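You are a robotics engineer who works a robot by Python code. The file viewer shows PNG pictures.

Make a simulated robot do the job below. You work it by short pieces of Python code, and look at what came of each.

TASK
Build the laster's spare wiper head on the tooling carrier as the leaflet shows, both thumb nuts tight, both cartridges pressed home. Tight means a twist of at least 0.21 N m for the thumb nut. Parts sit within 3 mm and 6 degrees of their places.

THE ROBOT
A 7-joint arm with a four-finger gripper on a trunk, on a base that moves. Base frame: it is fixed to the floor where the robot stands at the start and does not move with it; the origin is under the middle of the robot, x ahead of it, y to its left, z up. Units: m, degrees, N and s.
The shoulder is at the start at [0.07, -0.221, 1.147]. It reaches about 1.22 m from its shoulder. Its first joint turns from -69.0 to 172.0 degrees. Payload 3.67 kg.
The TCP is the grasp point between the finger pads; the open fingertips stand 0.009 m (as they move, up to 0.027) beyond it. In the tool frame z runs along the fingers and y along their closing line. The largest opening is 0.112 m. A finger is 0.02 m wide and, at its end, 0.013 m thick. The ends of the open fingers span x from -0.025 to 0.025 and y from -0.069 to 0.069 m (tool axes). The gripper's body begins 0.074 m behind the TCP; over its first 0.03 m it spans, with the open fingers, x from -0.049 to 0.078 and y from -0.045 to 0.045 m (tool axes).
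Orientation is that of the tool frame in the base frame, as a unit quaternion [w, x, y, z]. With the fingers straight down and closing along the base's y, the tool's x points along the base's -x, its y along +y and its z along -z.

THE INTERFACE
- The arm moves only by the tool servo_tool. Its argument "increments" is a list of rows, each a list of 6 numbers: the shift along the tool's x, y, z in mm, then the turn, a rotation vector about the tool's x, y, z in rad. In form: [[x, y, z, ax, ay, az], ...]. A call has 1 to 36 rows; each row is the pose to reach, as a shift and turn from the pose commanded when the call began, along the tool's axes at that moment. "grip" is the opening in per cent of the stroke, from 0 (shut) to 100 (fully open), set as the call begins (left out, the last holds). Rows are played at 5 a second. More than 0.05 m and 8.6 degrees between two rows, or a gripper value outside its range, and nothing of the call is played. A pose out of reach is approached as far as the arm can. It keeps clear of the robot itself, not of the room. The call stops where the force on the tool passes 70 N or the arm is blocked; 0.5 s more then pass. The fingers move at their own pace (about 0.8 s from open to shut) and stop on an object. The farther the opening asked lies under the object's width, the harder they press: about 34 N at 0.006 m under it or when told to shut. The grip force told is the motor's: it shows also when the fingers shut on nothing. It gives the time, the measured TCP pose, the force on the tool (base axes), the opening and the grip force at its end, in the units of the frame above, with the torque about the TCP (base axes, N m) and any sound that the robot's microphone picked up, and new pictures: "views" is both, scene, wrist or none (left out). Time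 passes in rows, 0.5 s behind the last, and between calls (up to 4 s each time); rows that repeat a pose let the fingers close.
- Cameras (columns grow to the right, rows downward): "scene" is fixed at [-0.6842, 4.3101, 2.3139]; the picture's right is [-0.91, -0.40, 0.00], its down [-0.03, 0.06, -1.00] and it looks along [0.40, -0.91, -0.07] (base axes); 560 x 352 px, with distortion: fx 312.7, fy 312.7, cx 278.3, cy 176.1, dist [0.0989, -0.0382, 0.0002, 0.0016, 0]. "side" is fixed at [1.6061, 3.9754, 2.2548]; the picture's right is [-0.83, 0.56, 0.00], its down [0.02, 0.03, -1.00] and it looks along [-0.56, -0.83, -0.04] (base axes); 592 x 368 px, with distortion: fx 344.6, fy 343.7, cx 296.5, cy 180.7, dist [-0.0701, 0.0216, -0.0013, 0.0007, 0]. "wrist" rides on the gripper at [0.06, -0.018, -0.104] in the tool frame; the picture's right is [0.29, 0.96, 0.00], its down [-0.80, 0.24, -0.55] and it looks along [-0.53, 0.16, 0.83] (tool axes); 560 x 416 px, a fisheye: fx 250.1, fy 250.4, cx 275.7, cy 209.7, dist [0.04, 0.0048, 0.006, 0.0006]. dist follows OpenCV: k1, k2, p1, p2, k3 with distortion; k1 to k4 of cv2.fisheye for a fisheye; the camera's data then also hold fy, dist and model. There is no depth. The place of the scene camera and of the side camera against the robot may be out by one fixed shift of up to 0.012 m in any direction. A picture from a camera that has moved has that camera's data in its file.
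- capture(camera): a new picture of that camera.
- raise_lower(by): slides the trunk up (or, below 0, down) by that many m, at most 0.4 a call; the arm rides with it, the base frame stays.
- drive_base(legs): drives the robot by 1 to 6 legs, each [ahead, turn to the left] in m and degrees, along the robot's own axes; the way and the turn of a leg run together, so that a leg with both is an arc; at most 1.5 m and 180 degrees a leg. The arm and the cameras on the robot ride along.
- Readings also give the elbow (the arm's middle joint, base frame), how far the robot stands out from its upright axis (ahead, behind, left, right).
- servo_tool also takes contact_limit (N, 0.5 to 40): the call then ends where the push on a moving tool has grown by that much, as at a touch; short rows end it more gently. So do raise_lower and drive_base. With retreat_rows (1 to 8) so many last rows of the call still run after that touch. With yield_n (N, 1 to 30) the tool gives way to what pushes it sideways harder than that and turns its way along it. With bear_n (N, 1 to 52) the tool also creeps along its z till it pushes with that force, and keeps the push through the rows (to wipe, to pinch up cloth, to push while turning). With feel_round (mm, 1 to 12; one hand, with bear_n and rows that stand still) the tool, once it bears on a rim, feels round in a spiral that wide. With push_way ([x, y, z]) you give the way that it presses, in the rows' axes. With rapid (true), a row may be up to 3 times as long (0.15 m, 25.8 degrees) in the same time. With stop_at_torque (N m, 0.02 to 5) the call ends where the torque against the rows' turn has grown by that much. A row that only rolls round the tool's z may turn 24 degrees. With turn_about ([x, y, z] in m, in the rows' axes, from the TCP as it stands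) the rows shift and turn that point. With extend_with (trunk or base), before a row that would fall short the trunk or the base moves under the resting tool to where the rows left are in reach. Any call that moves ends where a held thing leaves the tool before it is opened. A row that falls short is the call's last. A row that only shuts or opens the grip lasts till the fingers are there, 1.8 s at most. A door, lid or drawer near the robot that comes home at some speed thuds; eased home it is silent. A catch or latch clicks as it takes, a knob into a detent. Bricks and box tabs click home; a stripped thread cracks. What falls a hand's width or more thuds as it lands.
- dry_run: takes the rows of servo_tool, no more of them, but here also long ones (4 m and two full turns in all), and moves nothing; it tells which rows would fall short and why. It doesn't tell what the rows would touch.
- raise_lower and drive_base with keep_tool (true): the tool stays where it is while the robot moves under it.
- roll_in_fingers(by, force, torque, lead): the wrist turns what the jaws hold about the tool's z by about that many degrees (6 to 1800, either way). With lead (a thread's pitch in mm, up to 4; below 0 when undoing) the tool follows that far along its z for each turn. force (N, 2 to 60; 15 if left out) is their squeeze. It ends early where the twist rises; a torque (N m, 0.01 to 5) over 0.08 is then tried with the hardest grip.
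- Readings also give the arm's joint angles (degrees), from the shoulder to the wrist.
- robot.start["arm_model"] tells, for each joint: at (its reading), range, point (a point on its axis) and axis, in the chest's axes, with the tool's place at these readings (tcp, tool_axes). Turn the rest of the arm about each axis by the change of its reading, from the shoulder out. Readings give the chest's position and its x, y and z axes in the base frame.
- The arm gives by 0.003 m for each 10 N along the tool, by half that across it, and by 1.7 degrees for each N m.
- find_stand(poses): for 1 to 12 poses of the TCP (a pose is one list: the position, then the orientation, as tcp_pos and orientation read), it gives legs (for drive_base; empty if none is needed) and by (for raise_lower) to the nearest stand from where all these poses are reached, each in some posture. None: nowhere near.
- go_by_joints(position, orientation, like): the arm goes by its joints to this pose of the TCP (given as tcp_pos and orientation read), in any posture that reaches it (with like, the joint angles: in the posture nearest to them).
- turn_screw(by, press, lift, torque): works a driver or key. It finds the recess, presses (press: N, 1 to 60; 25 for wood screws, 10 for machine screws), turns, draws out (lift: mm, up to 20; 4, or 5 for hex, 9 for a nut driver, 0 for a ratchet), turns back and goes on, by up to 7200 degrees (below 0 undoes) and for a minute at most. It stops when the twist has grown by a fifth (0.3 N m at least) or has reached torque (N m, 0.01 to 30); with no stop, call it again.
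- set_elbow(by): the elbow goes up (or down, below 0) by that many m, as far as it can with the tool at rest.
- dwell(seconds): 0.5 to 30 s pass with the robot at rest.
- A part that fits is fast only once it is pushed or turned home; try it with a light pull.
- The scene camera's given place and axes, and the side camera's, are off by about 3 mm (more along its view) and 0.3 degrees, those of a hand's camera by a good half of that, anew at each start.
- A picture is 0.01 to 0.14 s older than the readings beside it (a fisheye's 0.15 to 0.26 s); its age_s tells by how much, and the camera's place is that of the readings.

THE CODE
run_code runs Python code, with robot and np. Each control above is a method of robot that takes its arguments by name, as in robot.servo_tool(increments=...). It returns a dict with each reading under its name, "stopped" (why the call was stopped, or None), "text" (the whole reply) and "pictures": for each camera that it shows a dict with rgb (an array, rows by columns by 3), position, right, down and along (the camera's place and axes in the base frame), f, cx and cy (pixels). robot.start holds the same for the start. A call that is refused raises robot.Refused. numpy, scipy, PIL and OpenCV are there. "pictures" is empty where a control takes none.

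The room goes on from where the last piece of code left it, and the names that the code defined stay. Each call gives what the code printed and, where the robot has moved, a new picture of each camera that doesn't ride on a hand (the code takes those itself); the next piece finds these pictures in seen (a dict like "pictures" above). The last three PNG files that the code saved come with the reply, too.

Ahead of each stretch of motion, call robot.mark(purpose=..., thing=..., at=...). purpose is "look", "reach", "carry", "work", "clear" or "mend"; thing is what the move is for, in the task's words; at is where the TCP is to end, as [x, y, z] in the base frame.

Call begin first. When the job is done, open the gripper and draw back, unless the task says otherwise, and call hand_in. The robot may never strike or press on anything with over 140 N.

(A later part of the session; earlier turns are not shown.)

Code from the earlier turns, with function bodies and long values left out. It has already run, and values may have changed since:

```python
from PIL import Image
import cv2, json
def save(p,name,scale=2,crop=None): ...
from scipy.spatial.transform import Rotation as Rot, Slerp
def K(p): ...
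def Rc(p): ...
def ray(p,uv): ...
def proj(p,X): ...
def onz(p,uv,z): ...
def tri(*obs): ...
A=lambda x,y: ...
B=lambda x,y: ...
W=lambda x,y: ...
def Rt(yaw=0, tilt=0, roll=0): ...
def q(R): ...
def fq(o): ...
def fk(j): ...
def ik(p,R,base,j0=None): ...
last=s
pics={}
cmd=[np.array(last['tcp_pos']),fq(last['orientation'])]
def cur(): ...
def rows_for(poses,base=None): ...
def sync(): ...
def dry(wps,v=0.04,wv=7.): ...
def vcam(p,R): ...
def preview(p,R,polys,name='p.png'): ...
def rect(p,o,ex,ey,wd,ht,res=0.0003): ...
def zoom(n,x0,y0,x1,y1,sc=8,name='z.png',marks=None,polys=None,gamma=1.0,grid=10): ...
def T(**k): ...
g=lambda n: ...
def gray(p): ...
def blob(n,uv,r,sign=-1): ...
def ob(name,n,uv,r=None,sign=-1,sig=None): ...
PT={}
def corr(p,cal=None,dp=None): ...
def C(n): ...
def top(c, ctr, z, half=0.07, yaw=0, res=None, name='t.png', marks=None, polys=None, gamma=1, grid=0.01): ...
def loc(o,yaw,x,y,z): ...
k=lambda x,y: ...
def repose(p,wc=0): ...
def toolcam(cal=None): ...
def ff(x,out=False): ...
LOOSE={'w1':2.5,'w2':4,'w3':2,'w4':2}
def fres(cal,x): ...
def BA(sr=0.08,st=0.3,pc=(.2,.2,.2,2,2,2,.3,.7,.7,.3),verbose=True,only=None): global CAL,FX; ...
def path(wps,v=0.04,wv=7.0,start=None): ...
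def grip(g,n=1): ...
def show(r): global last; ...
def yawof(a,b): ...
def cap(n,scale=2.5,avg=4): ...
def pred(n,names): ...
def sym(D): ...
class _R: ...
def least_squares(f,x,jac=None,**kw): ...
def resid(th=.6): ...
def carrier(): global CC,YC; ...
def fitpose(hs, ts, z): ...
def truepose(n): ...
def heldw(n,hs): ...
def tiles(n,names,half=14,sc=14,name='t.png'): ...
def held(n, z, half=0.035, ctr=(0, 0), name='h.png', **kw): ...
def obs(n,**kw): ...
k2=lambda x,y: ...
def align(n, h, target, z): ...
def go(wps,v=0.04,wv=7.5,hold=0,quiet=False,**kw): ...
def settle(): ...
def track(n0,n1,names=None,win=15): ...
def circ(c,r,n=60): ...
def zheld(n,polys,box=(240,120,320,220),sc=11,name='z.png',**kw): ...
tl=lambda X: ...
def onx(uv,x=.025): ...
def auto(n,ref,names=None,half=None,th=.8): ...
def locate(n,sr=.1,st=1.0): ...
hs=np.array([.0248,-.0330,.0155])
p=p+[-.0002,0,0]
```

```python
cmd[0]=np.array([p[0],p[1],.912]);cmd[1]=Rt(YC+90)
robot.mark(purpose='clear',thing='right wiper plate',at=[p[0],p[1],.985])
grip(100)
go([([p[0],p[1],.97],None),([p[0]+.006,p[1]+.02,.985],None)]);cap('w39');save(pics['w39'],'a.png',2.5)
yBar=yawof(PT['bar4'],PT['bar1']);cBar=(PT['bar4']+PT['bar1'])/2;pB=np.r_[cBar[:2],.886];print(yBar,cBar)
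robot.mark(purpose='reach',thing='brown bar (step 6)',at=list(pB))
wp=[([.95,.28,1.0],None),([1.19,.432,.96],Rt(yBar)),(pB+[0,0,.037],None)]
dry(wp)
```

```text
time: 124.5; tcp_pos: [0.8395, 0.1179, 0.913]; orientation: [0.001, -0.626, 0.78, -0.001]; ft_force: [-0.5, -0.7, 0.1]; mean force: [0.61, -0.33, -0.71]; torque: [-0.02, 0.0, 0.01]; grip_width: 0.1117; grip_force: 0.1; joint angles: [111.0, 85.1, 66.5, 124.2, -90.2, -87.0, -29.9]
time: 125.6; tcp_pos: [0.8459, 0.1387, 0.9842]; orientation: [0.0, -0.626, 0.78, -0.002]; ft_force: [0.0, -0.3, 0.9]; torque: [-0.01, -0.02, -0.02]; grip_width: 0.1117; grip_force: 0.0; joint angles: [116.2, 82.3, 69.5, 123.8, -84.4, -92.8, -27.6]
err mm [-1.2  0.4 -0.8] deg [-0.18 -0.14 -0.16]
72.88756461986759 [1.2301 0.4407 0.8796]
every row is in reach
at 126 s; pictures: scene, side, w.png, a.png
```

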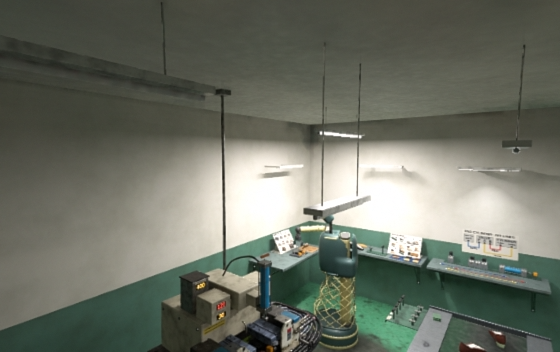

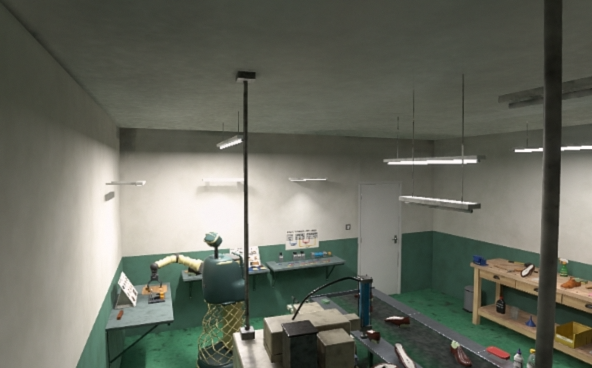

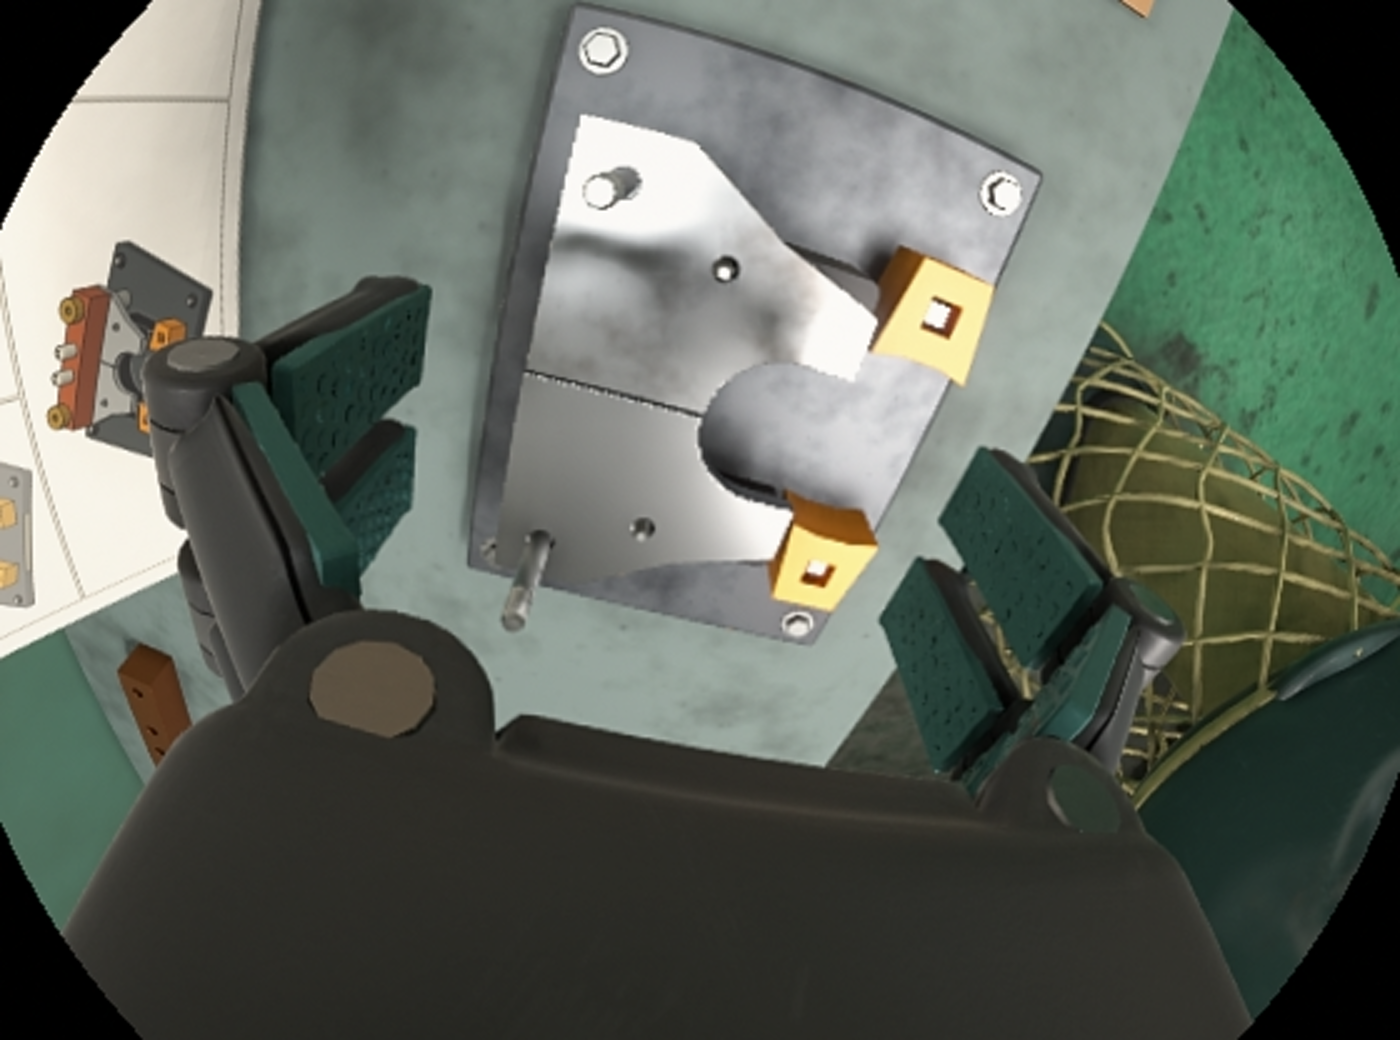

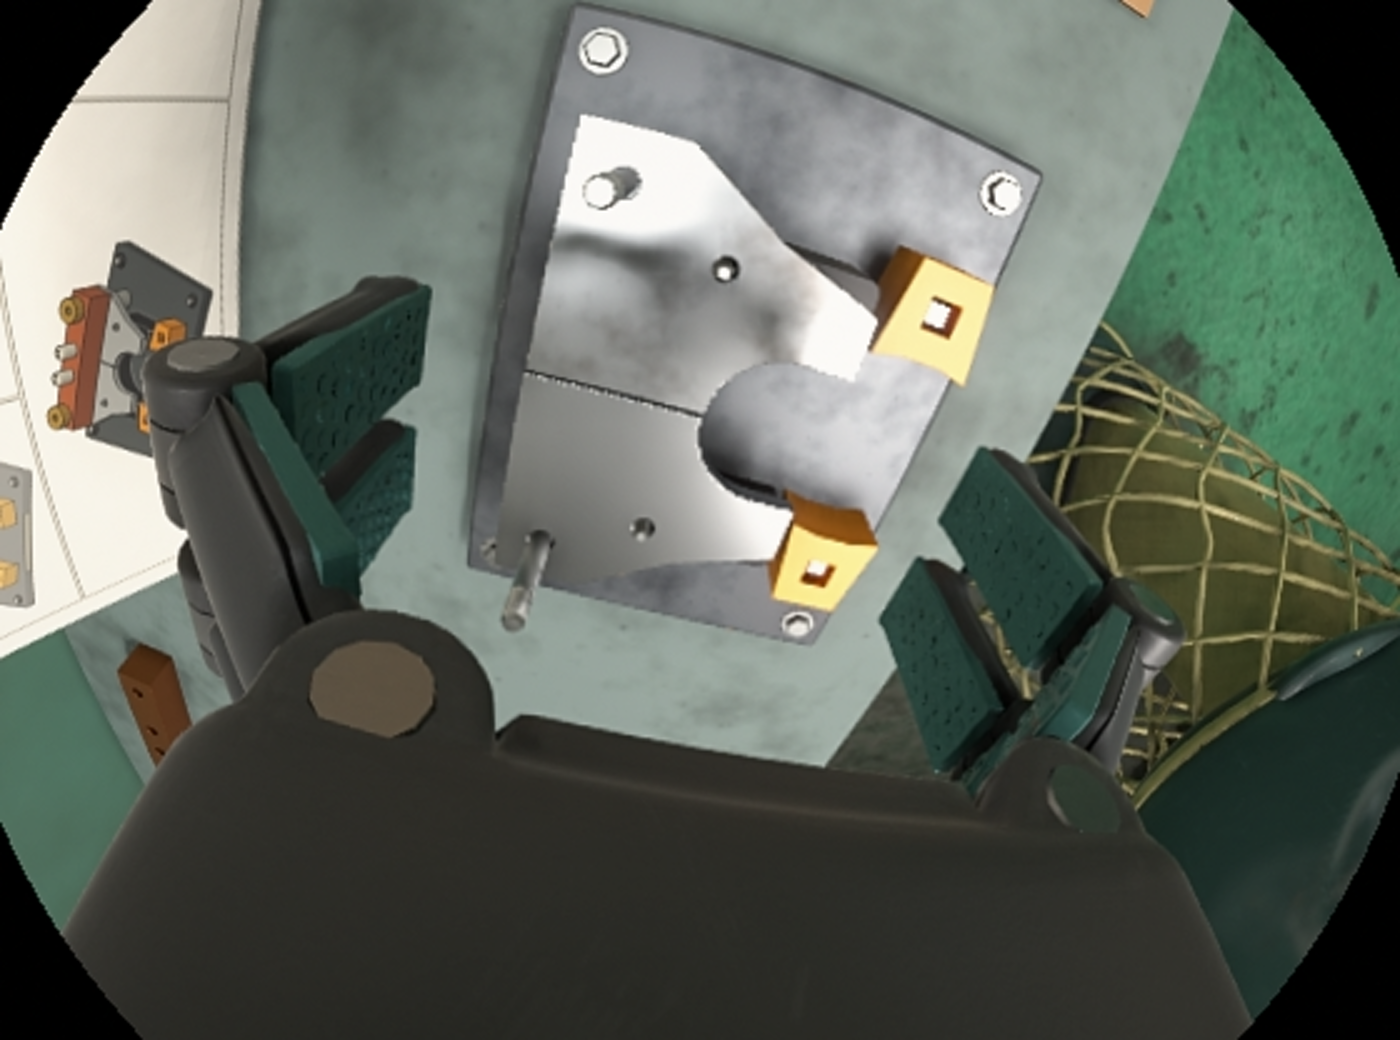

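```python
go(wp,grip=46);settle();print(last['elbow'])
cap('w40',2);top('w40',cBar,.8796,.085,yBar-90,name='b.png');
```

```text
time: 128.8; tcp_pos: [1.228, 0.4417, 0.9243]; orientation: [-0.001, -0.594, 0.804, 0.003]; ft_force: [-0.2, -0.4, -0.7]; torque: [0.02, -0.02, 0.01]; grip_width: 0.051; grip_force: 0.0; joint angles: [98.3, 25.7, 71.9, 58.0, -75.7, -82.1, -33.9]
err mm [-2.1  1.   1.3] deg [0.21 0.3  0.03]
time: 129.3; tcp_pos: [1.228, 0.4414, 0.9246]; orientation: [-0.001, -0.593, 0.805, 0.001]; ft_force: [0.2, -0.2, 0.4]; mean force: [-0.65, 0.14, 0.0]; torque: [0.01, 0.02, -0.01]; grip_width: 0.051; grip_force: 0.1; joint angles: [98.4, 25.8, 71.8, 58.2, -75.8, -81.9, -33.8]
[0.8373, 0.1675, 1.2042]
at 129 s; pictures: scene, side, w.png, b.png
```

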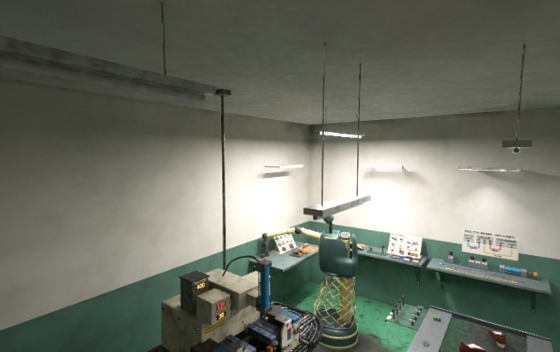

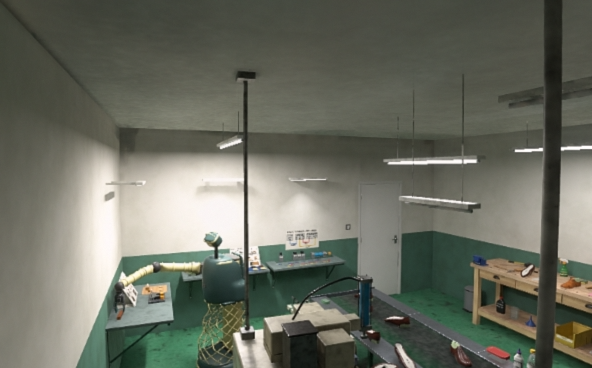

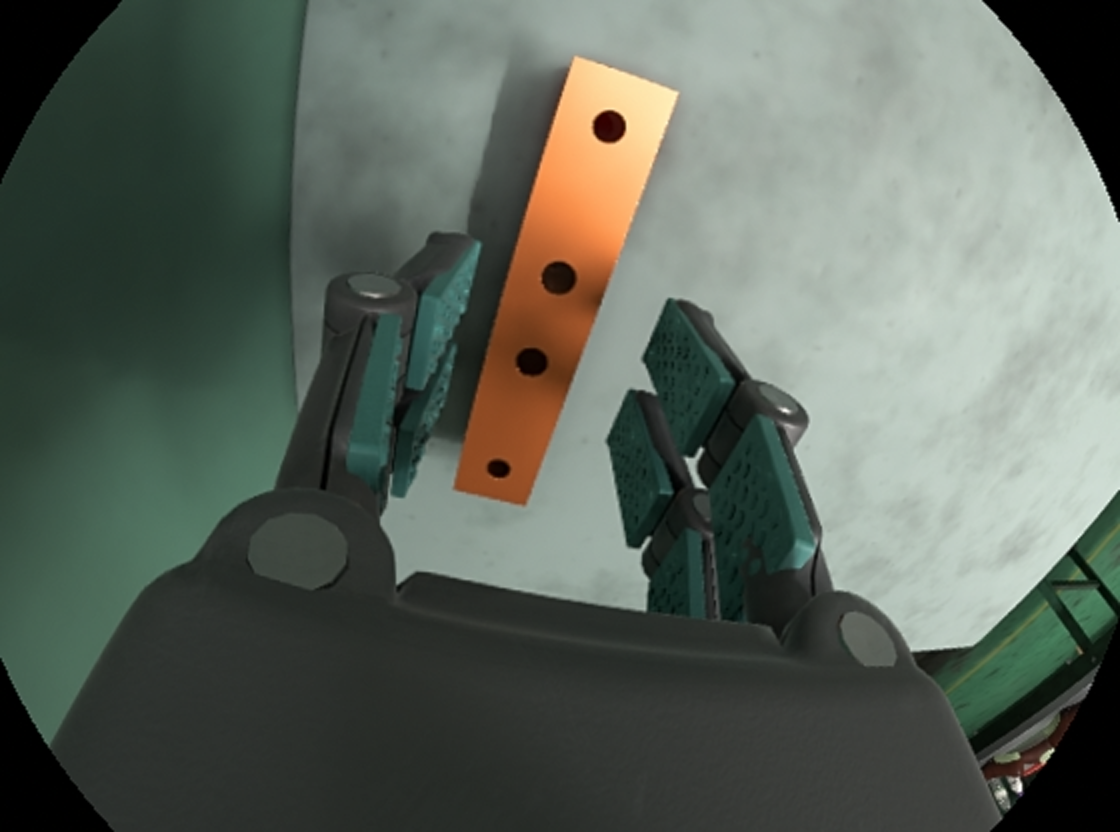

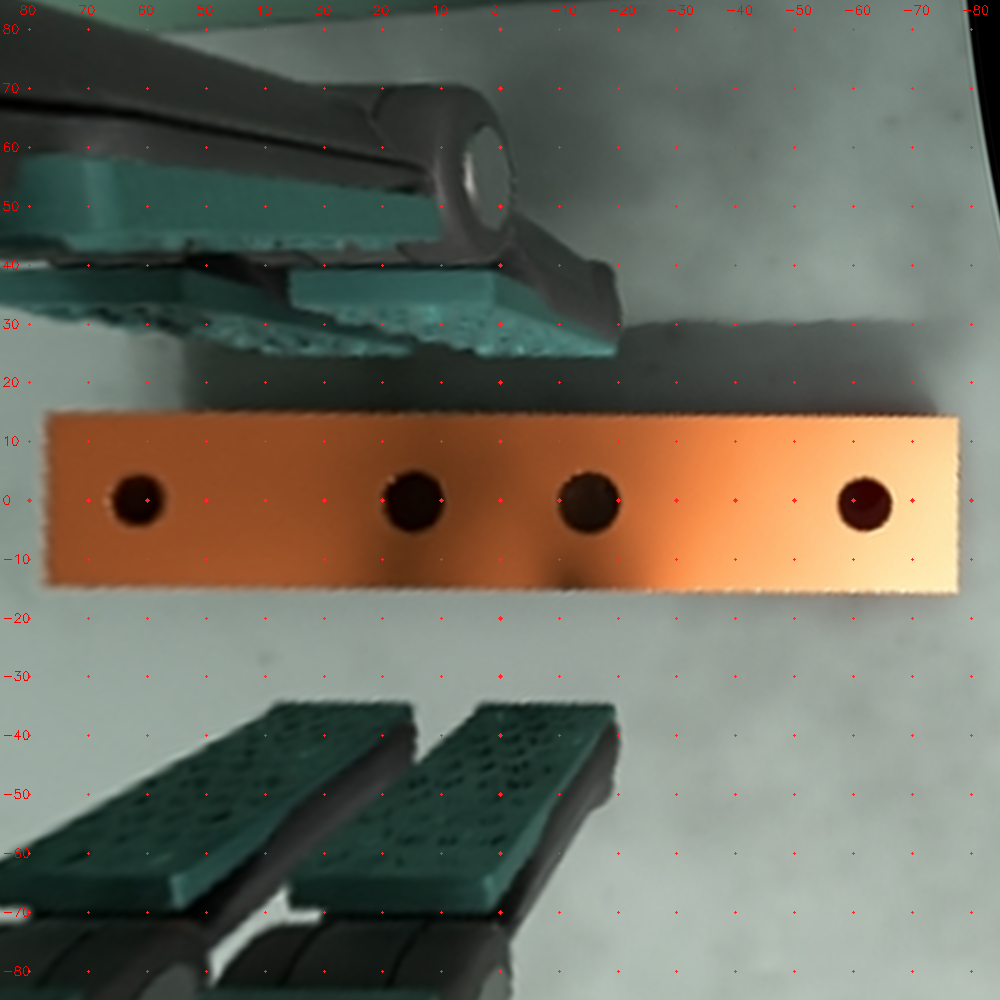

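```python
cmd[0]=cur()[0];cmd[1]=Rot.from_rotvec([.03,.12,-.05],degrees=True)*cmd[1]
r=go([(loc(cBar,yBar-90,-.0002,-.0003,.884),Rt(yBar-.3))],v=.018)
assert not r['stopped']
r=grip(0);assert .027<r['grip_width']<.032
cap('w41');save(pics['w41'],'a.png',1.5)
cS=(PT['studL']+PT['studR'])/2;p=np.r_[cS[:2],.996]
robot.mark(purpose='carry',thing='brown bar onto both studs',at=[p[0],p[1],.939])
go([(cmd[0]+[-.005,0,.04],None),([1.12,.41,.975],None),([.98,.29,1.015],Rt(76)),(p+[.012,.02,.022],Rt(YC+90)),(p,None)],v=.03);settle()
cap('w42');held('w42',.005,.085);
```

```text
time: 130.5; tcp_pos: [1.2308, 0.4415, 0.8836]; orientation: [-0.001, -0.593, 0.805, 0.001]; ft_force: [0.7, -0.3, -0.6]; torque: [-0.03, -0.02, 0.01]; grip_width: 0.051; grip_force: 0.0; joint angles: [95.8, 25.4, 71.6, 57.2, -76.8, -79.8, -34.2]
err mm [ 1.   1.  -0.4] deg [0.02 0.16 0.17]
time: 131.3; tcp_pos: [1.2305, 0.4412, 0.8834]; orientation: [0.0, -0.591, 0.807, 0.001]; ft_force: [-0.2, 1.1, 1.3]; mean force: [-0.24, 0.32, 0.39]; torque: [-0.32, 0.25, -0.02]; grip_width: 0.03; grip_force: 33.5; joint angles: [95.8, 25.5, 71.5, 57.3, -76.7, -79.5, -33.7]
time: 136.2; tcp_pos: [0.883, 0.1472, 0.9937]; orientation: [0.004, -0.627, 0.779, -0.001]; ft_force: [0.0, -0.8, -11.2]; torque: [0.0, 0.02, 0.0]; grip_width: 0.03; grip_force: 33.4; joint angles: [117.1, 78.4, 68.4, 119.1, -83.2, -91.5, -28.8]
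err mm [ 1.5 -0.3 -2.3] deg [ 0.2  -0.43 -0.  ]
time: 136.7; tcp_pos: [0.8831, 0.1472, 0.9937]; orientation: [0.004, -0.627, 0.779, -0.001]; ft_force: [0.1, 0.4, -11.6]; mean force: [0.07, 0.2, -11.86]; torque: [0.0, -0.02, 0.01]; grip_width: 0.03; grip_force: 34.0; joint angles: [117.1, 78.4, 68.4, 119.1, -83.1, -91.5, -28.8]
at 137 s; pictures: scene, side, a.png, w.png, h.png
```

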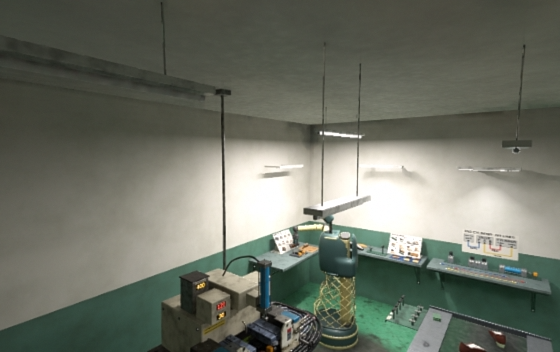

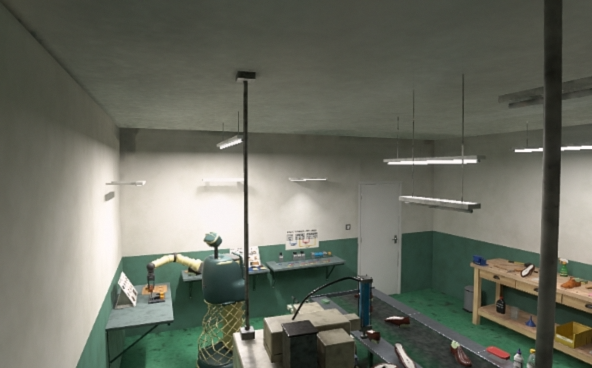

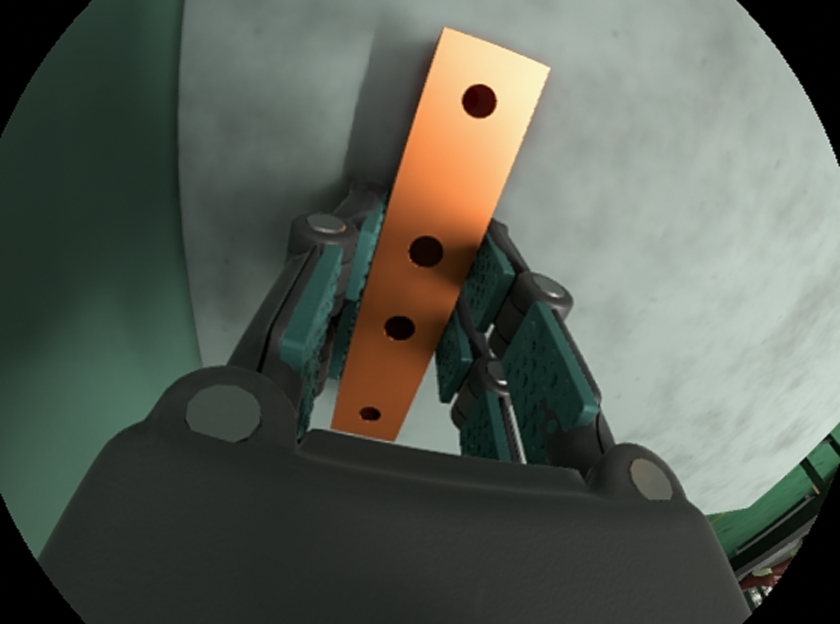

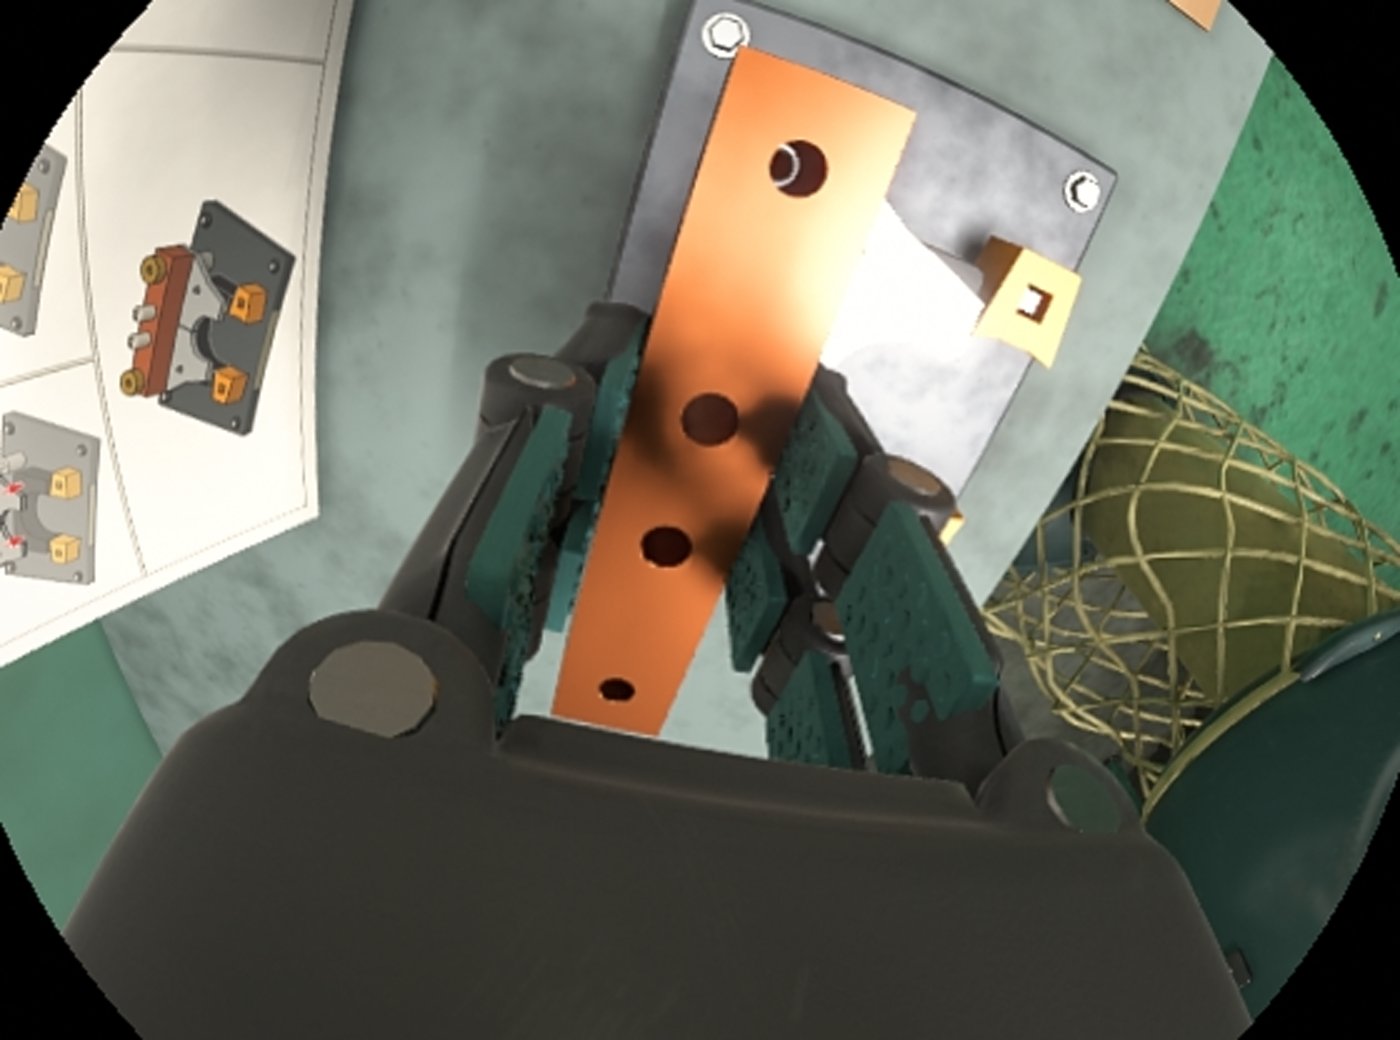

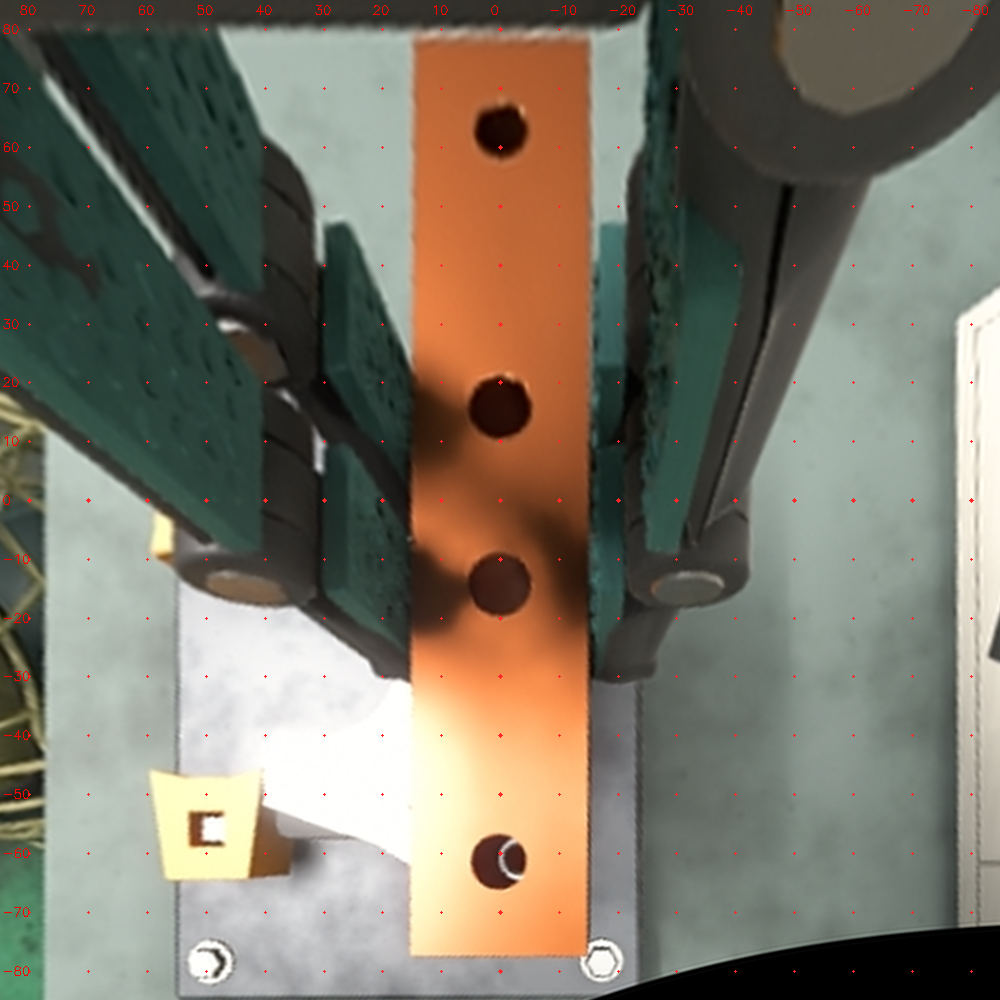

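```python
auto('w42','w35',['washFR','washRR','trayFL','postR'],th=.7);ob('leafBL','w42',k(318,516))
auto('w39','w35',['washFR','washRR','trayFL','postR','washFL']);ob('studR','w39',k(599,190));ob('studL','w39',k(512.5,623));LOOSE['w39']=2
ob('leafBL','w35',k(241.5,579))
BA(sr=.1,st=.8,only=['stud']);resid(.8)
h1=np.array([.0614,.0002,.0335]);h4=np.array([-.0624,-.0002,.0335])
def align2(n):
    tp,tR=truepose(n);print('holes',(heldw(n,[h1,h4])-[PT['studR'],PT['studL']])*1000,'rot',np.degrees((tR*cmd[1].inv()).as_rotvec()).round(2))
    return tp,tR
tp,tR=align2('w42')
zheld('w42',[circ([*h1[:2],.0045],.0047),circ(h1,.0047),tl(circ(PT['studR'],.003))],(295,45,345,95),16)
```

```text
washFR 0.88 [-0.5  0.4] | postR 0.92 [-0.5  0.5] | washRR 0.79 [-0.2  0.5] | trayFL 0.99 [-0.3  0.2] | 
washFR 0.91 [-0.6  0.3] | postR 0.95 [-0.5  0.5] | washRR 0.95 [0.  0.1] | trayFL 0.98 [-0.8  0. ] | washFL 0.82 [-0.2  2. ] | 
cost 155 dof 412
CAL [ 0.09 -0.15  0.03 -0.9   2.49  2.28  0.12 -0.52 -0.31 -0.09] +- [0.09 0.1  0.04 0.2  0.15 0.55 0.13 0.48 0.42 0.09]
w37 [ 0.   -0.05  0.08  0.31 -0.26 -1.05] rms 0.11
w39 [-0.2  -0.07  0.05 -0.08  0.63 -0.49] rms 0.32
w42 [-0.04  0.02 -0.03  0.25 -0.3  -0.31] rms 0.11
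studL [0.8947 0.2079 0.9487] [0.2 0.2 0.6]
studR [0.8682 0.0871 0.9487] [0.2 0.2 0.6]
studLb [0.8947 0.2079 0.8692] [0.2 0.2 0.7]
studRb [0.8682 0.0871 0.8692] [0.2 0.2 0.7]
res pinL w0 [-0.7  1.3]
res leafBL w4 [-0.9 -0.2]
res studL w20 [0.9 0.1]
res leafBL w35 [1.  0.6]
holes [[ 1.9905 -0.0693 10.9198]
 [ 2.4618 -0.0956 11.4429]] rot [ 0.16 -0.41 -0.03]
at 137 s; pictures: z.png
```

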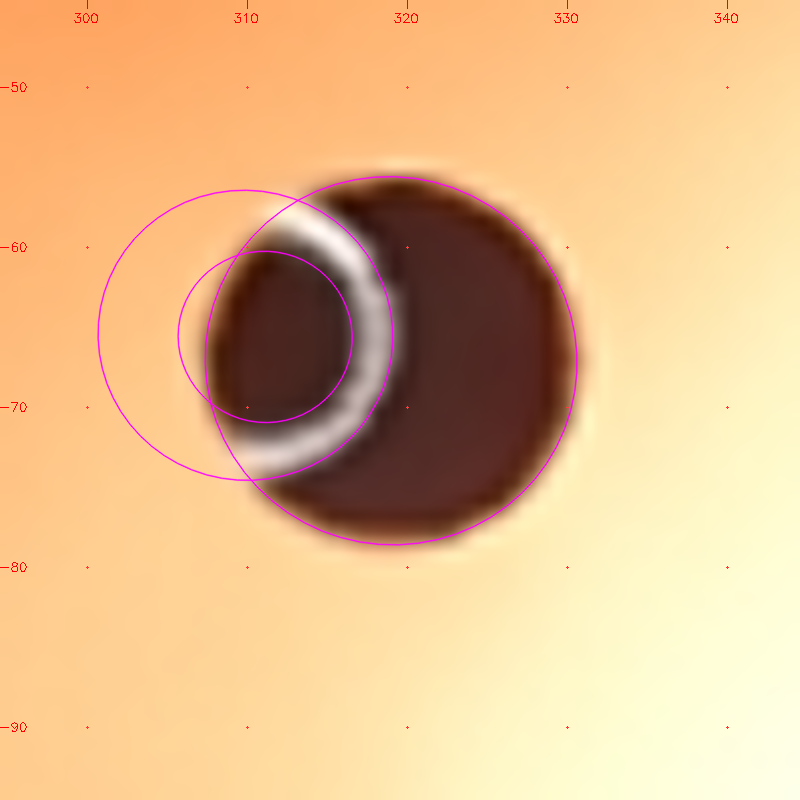

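```python
cmd[0],cmd[1]=tp,tR
p,y=fitpose([h1,h4],[PT['studR'],PT['studL']],.988);print(p,y)
r=go([(p,Rt(y)),([p[0],p[1],.975],None)],v=.004,contact_limit=8)
cap('w43',2);auto('w43','w42',th=.75);locate('w43');tp,tR=align2('w43')
zheld('w43',[circ([*h1[:2],.0045],.0047),circ(h1,.0047),tl(circ(PT['studR'],.003))],(295,45,345,95),16)
```

```text
[0.8814 0.147  0.988 ] 77.84801636019341
time: 138.6; tcp_pos: [0.8802, 0.1454, 0.9758]; orientation: [-0.002, -0.627, 0.779, 0.001]; ft_force: [0.9, -0.1, -10.9]; torque: [0.02, -0.03, -0.06]; grip_width: 0.03; grip_force: 33.9; joint angles: [116.2, 78.5, 67.2, 119.6, -84.1, -90.2, -28.8]
err mm [-1.2 -1.6  0.8] deg [-0.05  0.25 -0.19]
washFR 0.95 [-2.  -1.6] | postR 0.98 [-1.8 -1.4] | washRR 0.8 [-1.2 -2. ] | trayFL 0.99 [-2.6 -2.1] | leafBL 0.99 [ 0.  -1.4] | 
w43 ['washFR', 'postR', 'washRR', 'trayFL', 'leafBL'] [ 0.04 -0.01  0.06  1.02  1.55 -1.27] res px 0.22
holes [[-0.4479  0.0137 -7.5239]
 [-0.168   0.0309 -7.6544]] rot [-0.01  0.24 -0.13]
at 139 s; pictures: scene, side, w.png, z.png
```

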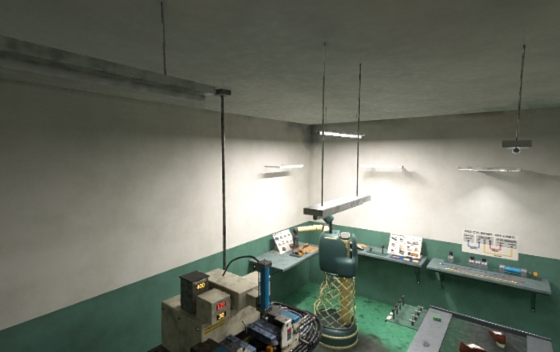

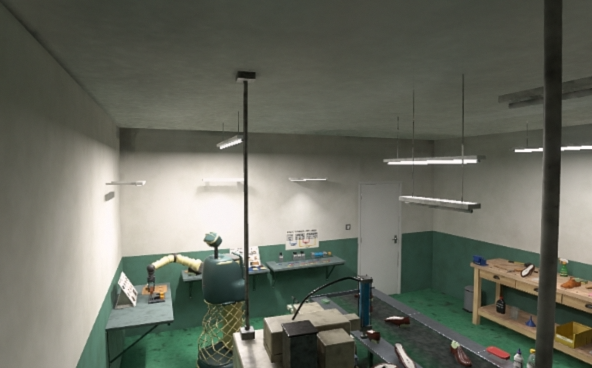

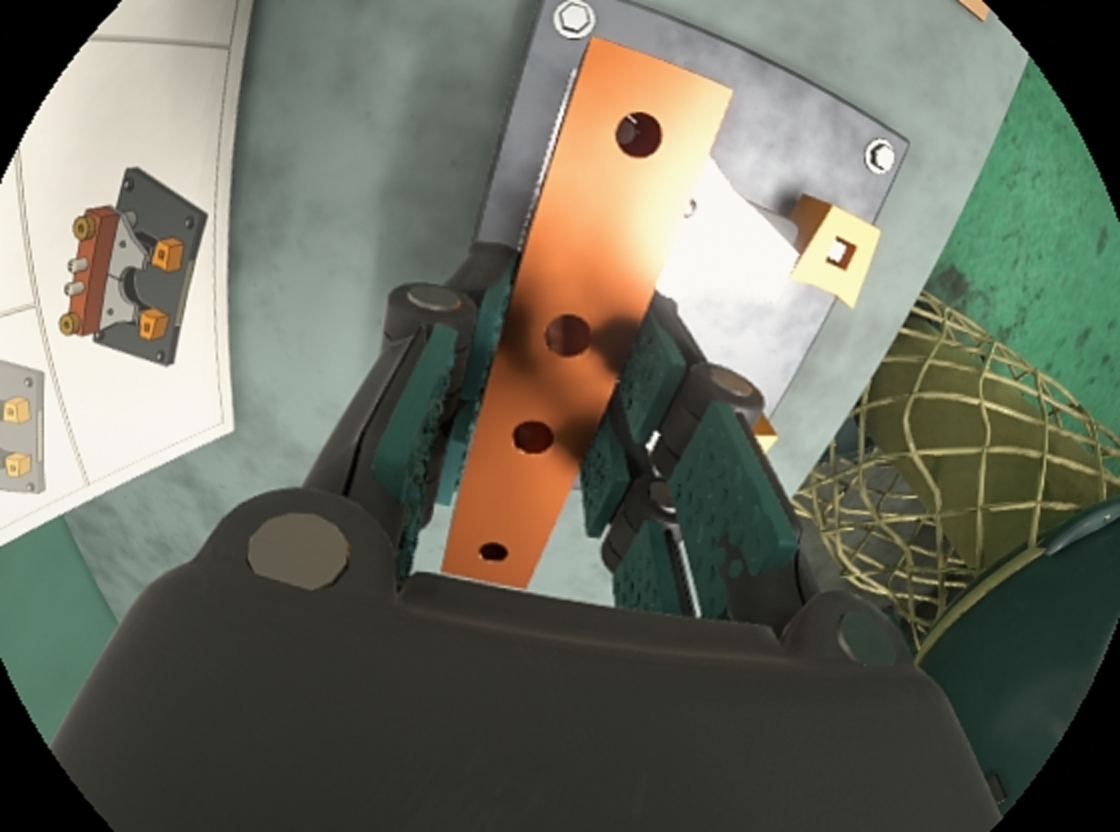

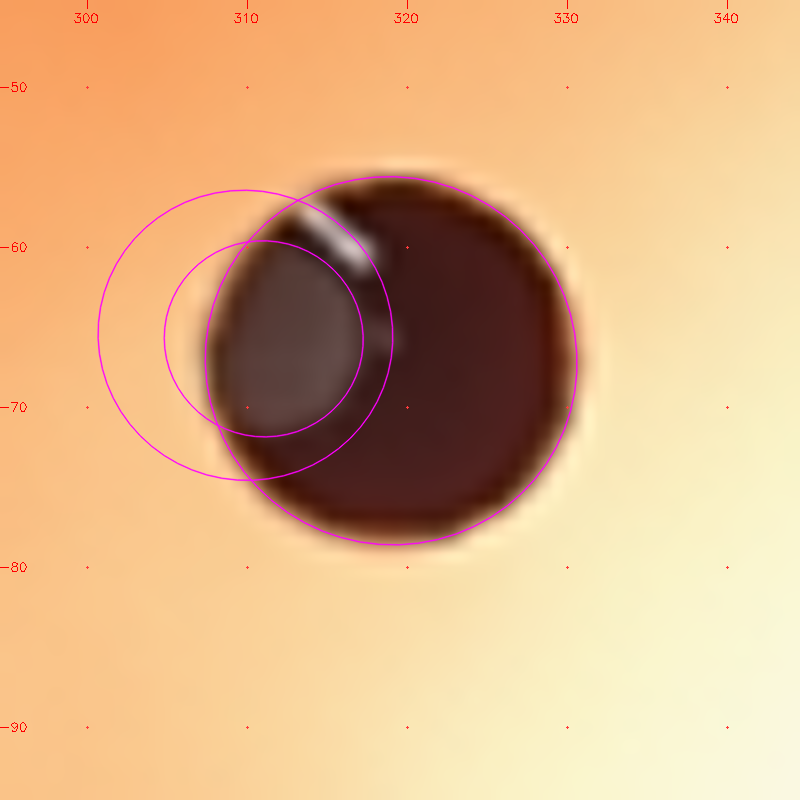

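```python
p=cmd[0]+[.0002,0,-.002]
r=go([(p,Rot.from_rotvec([0,-.1,.1],degrees=True)*cmd[1]),([p[0],p[1],.931],None)],v=.005,contact_limit=15)
cap('w44',2);
```

```text
time: 141.3; tcp_pos: [0.8814, 0.1471, 0.9391]; orientation: [0.0, -0.627, 0.779, 0.002]; ft_force: [0.5, 0.8, -8.2]; torque: [-0.18, -0.02, 0.03]; grip_width: 0.03; grip_force: 33.9; joint angles: [112.6, 78.7, 66.9, 119.8, -86.5, -87.2, -28.6]; stopped in row 11: the force on the tool changed by as much as was asked; the commanded pose now lies on the row's line, as far along as the tool got
at 141 s; pictures: scene, side, w.png
```

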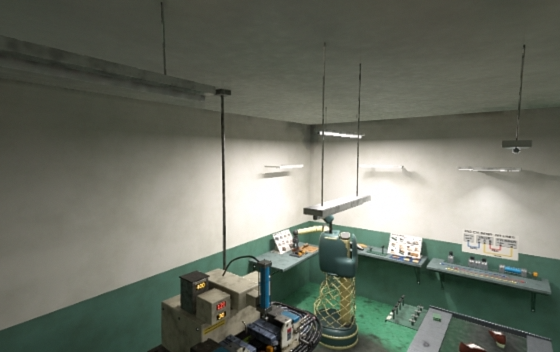

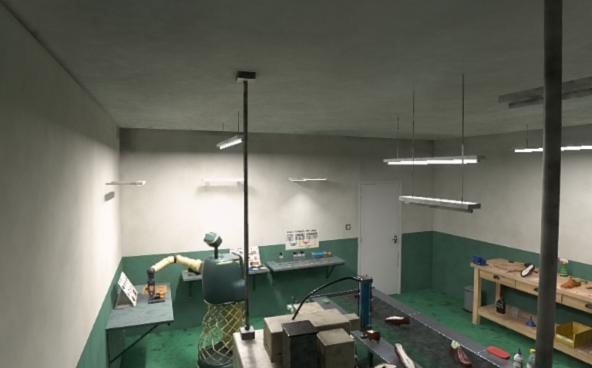

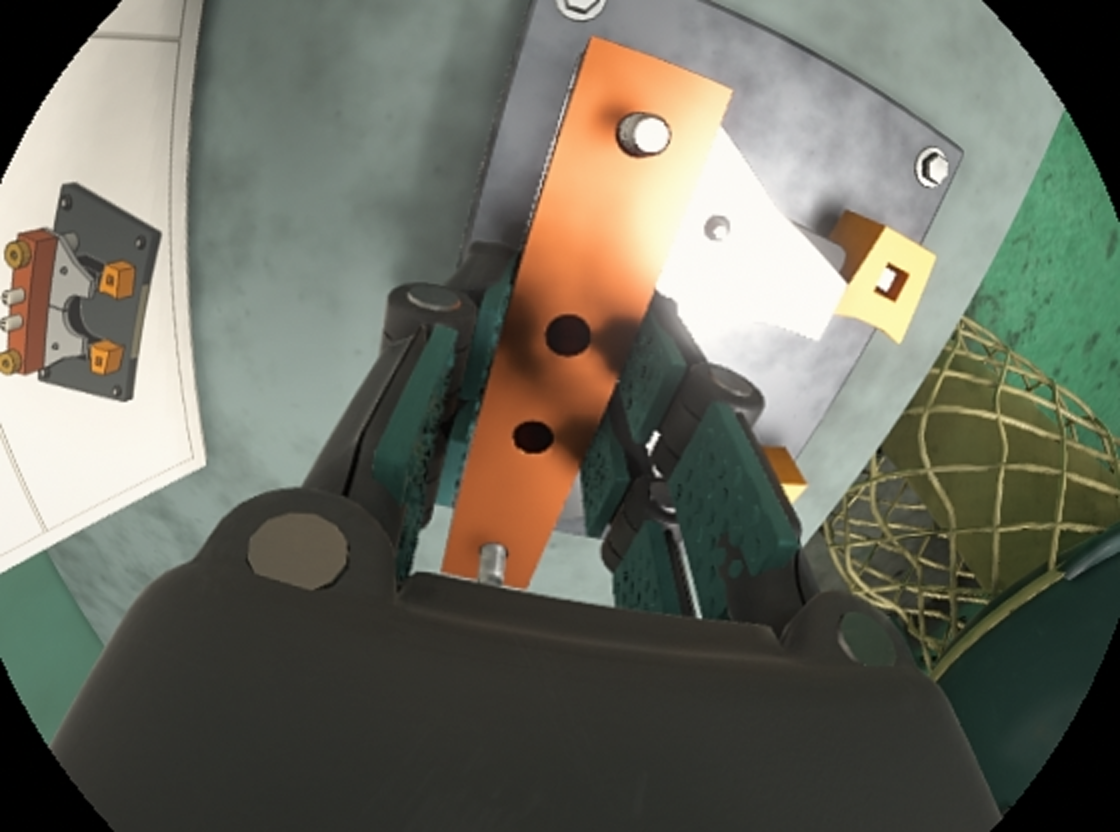

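```python
print(tri((C('w33'),k(160,112)),(C('w21'),k(59,524)),(C('w2'),(30.5,51.2))))
print(tri((C('w34'),(31.5,204.5)),(C('w21'),k(149,510)),(C('w2'),(65.7,60.5))))
print(tri((C('w20'),k(186,530)),(C('w21'),k(183,575)),(C('w2'),(68.3,77.8)),(C('w17'),k(46,607))))
top('w21',PT['nutR'],.867,.09,YC,name='a.png');top('w28',PT['nutL'],.867,.03,YC,name='b.png',grid=.005)
def side(n,X,w=.02,h=.03,res=.00004):
    c=C(n);d=X-c['position'];d[2]=0;d/=np.linalg.norm(d);e=np.array([d[1],-d[0],0])
    im=rect(c,X-d*.0035-e*w/2+[0,0,.005],e,np.array([0,0,-1.]),w,h,res)
    for i in range(int(h*1000)): cv2.line(im,(0,int(i*.001/res)),(25 if i%5==0 else 10,int(i*.001/res)),(255,0,0),1)
    return im
Image.fromarray(np.hstack([side('w38',PT['studR']),side('w23',PT['studL']),side('w23',PT['studR'])])).save('c.png')
```

```text
(array([ 0.825 , -0.2794,  0.8806]), [[2.1, 0.2], [-0.2, 0.4], [-0.0, 0.4]])
(array([ 0.8445, -0.1924,  0.8811]), [[2.0, -0.2], [-0.1, 0.3], [-0.2, 0.5]])
(array([ 0.8834, -0.2035,  0.879 ]), [[-0.7, 0.5], [0.4, -0.8], [-0.1, 0.3], [0.3, -0.0]])
at 141 s; pictures: a.png, b.png, c.png
```

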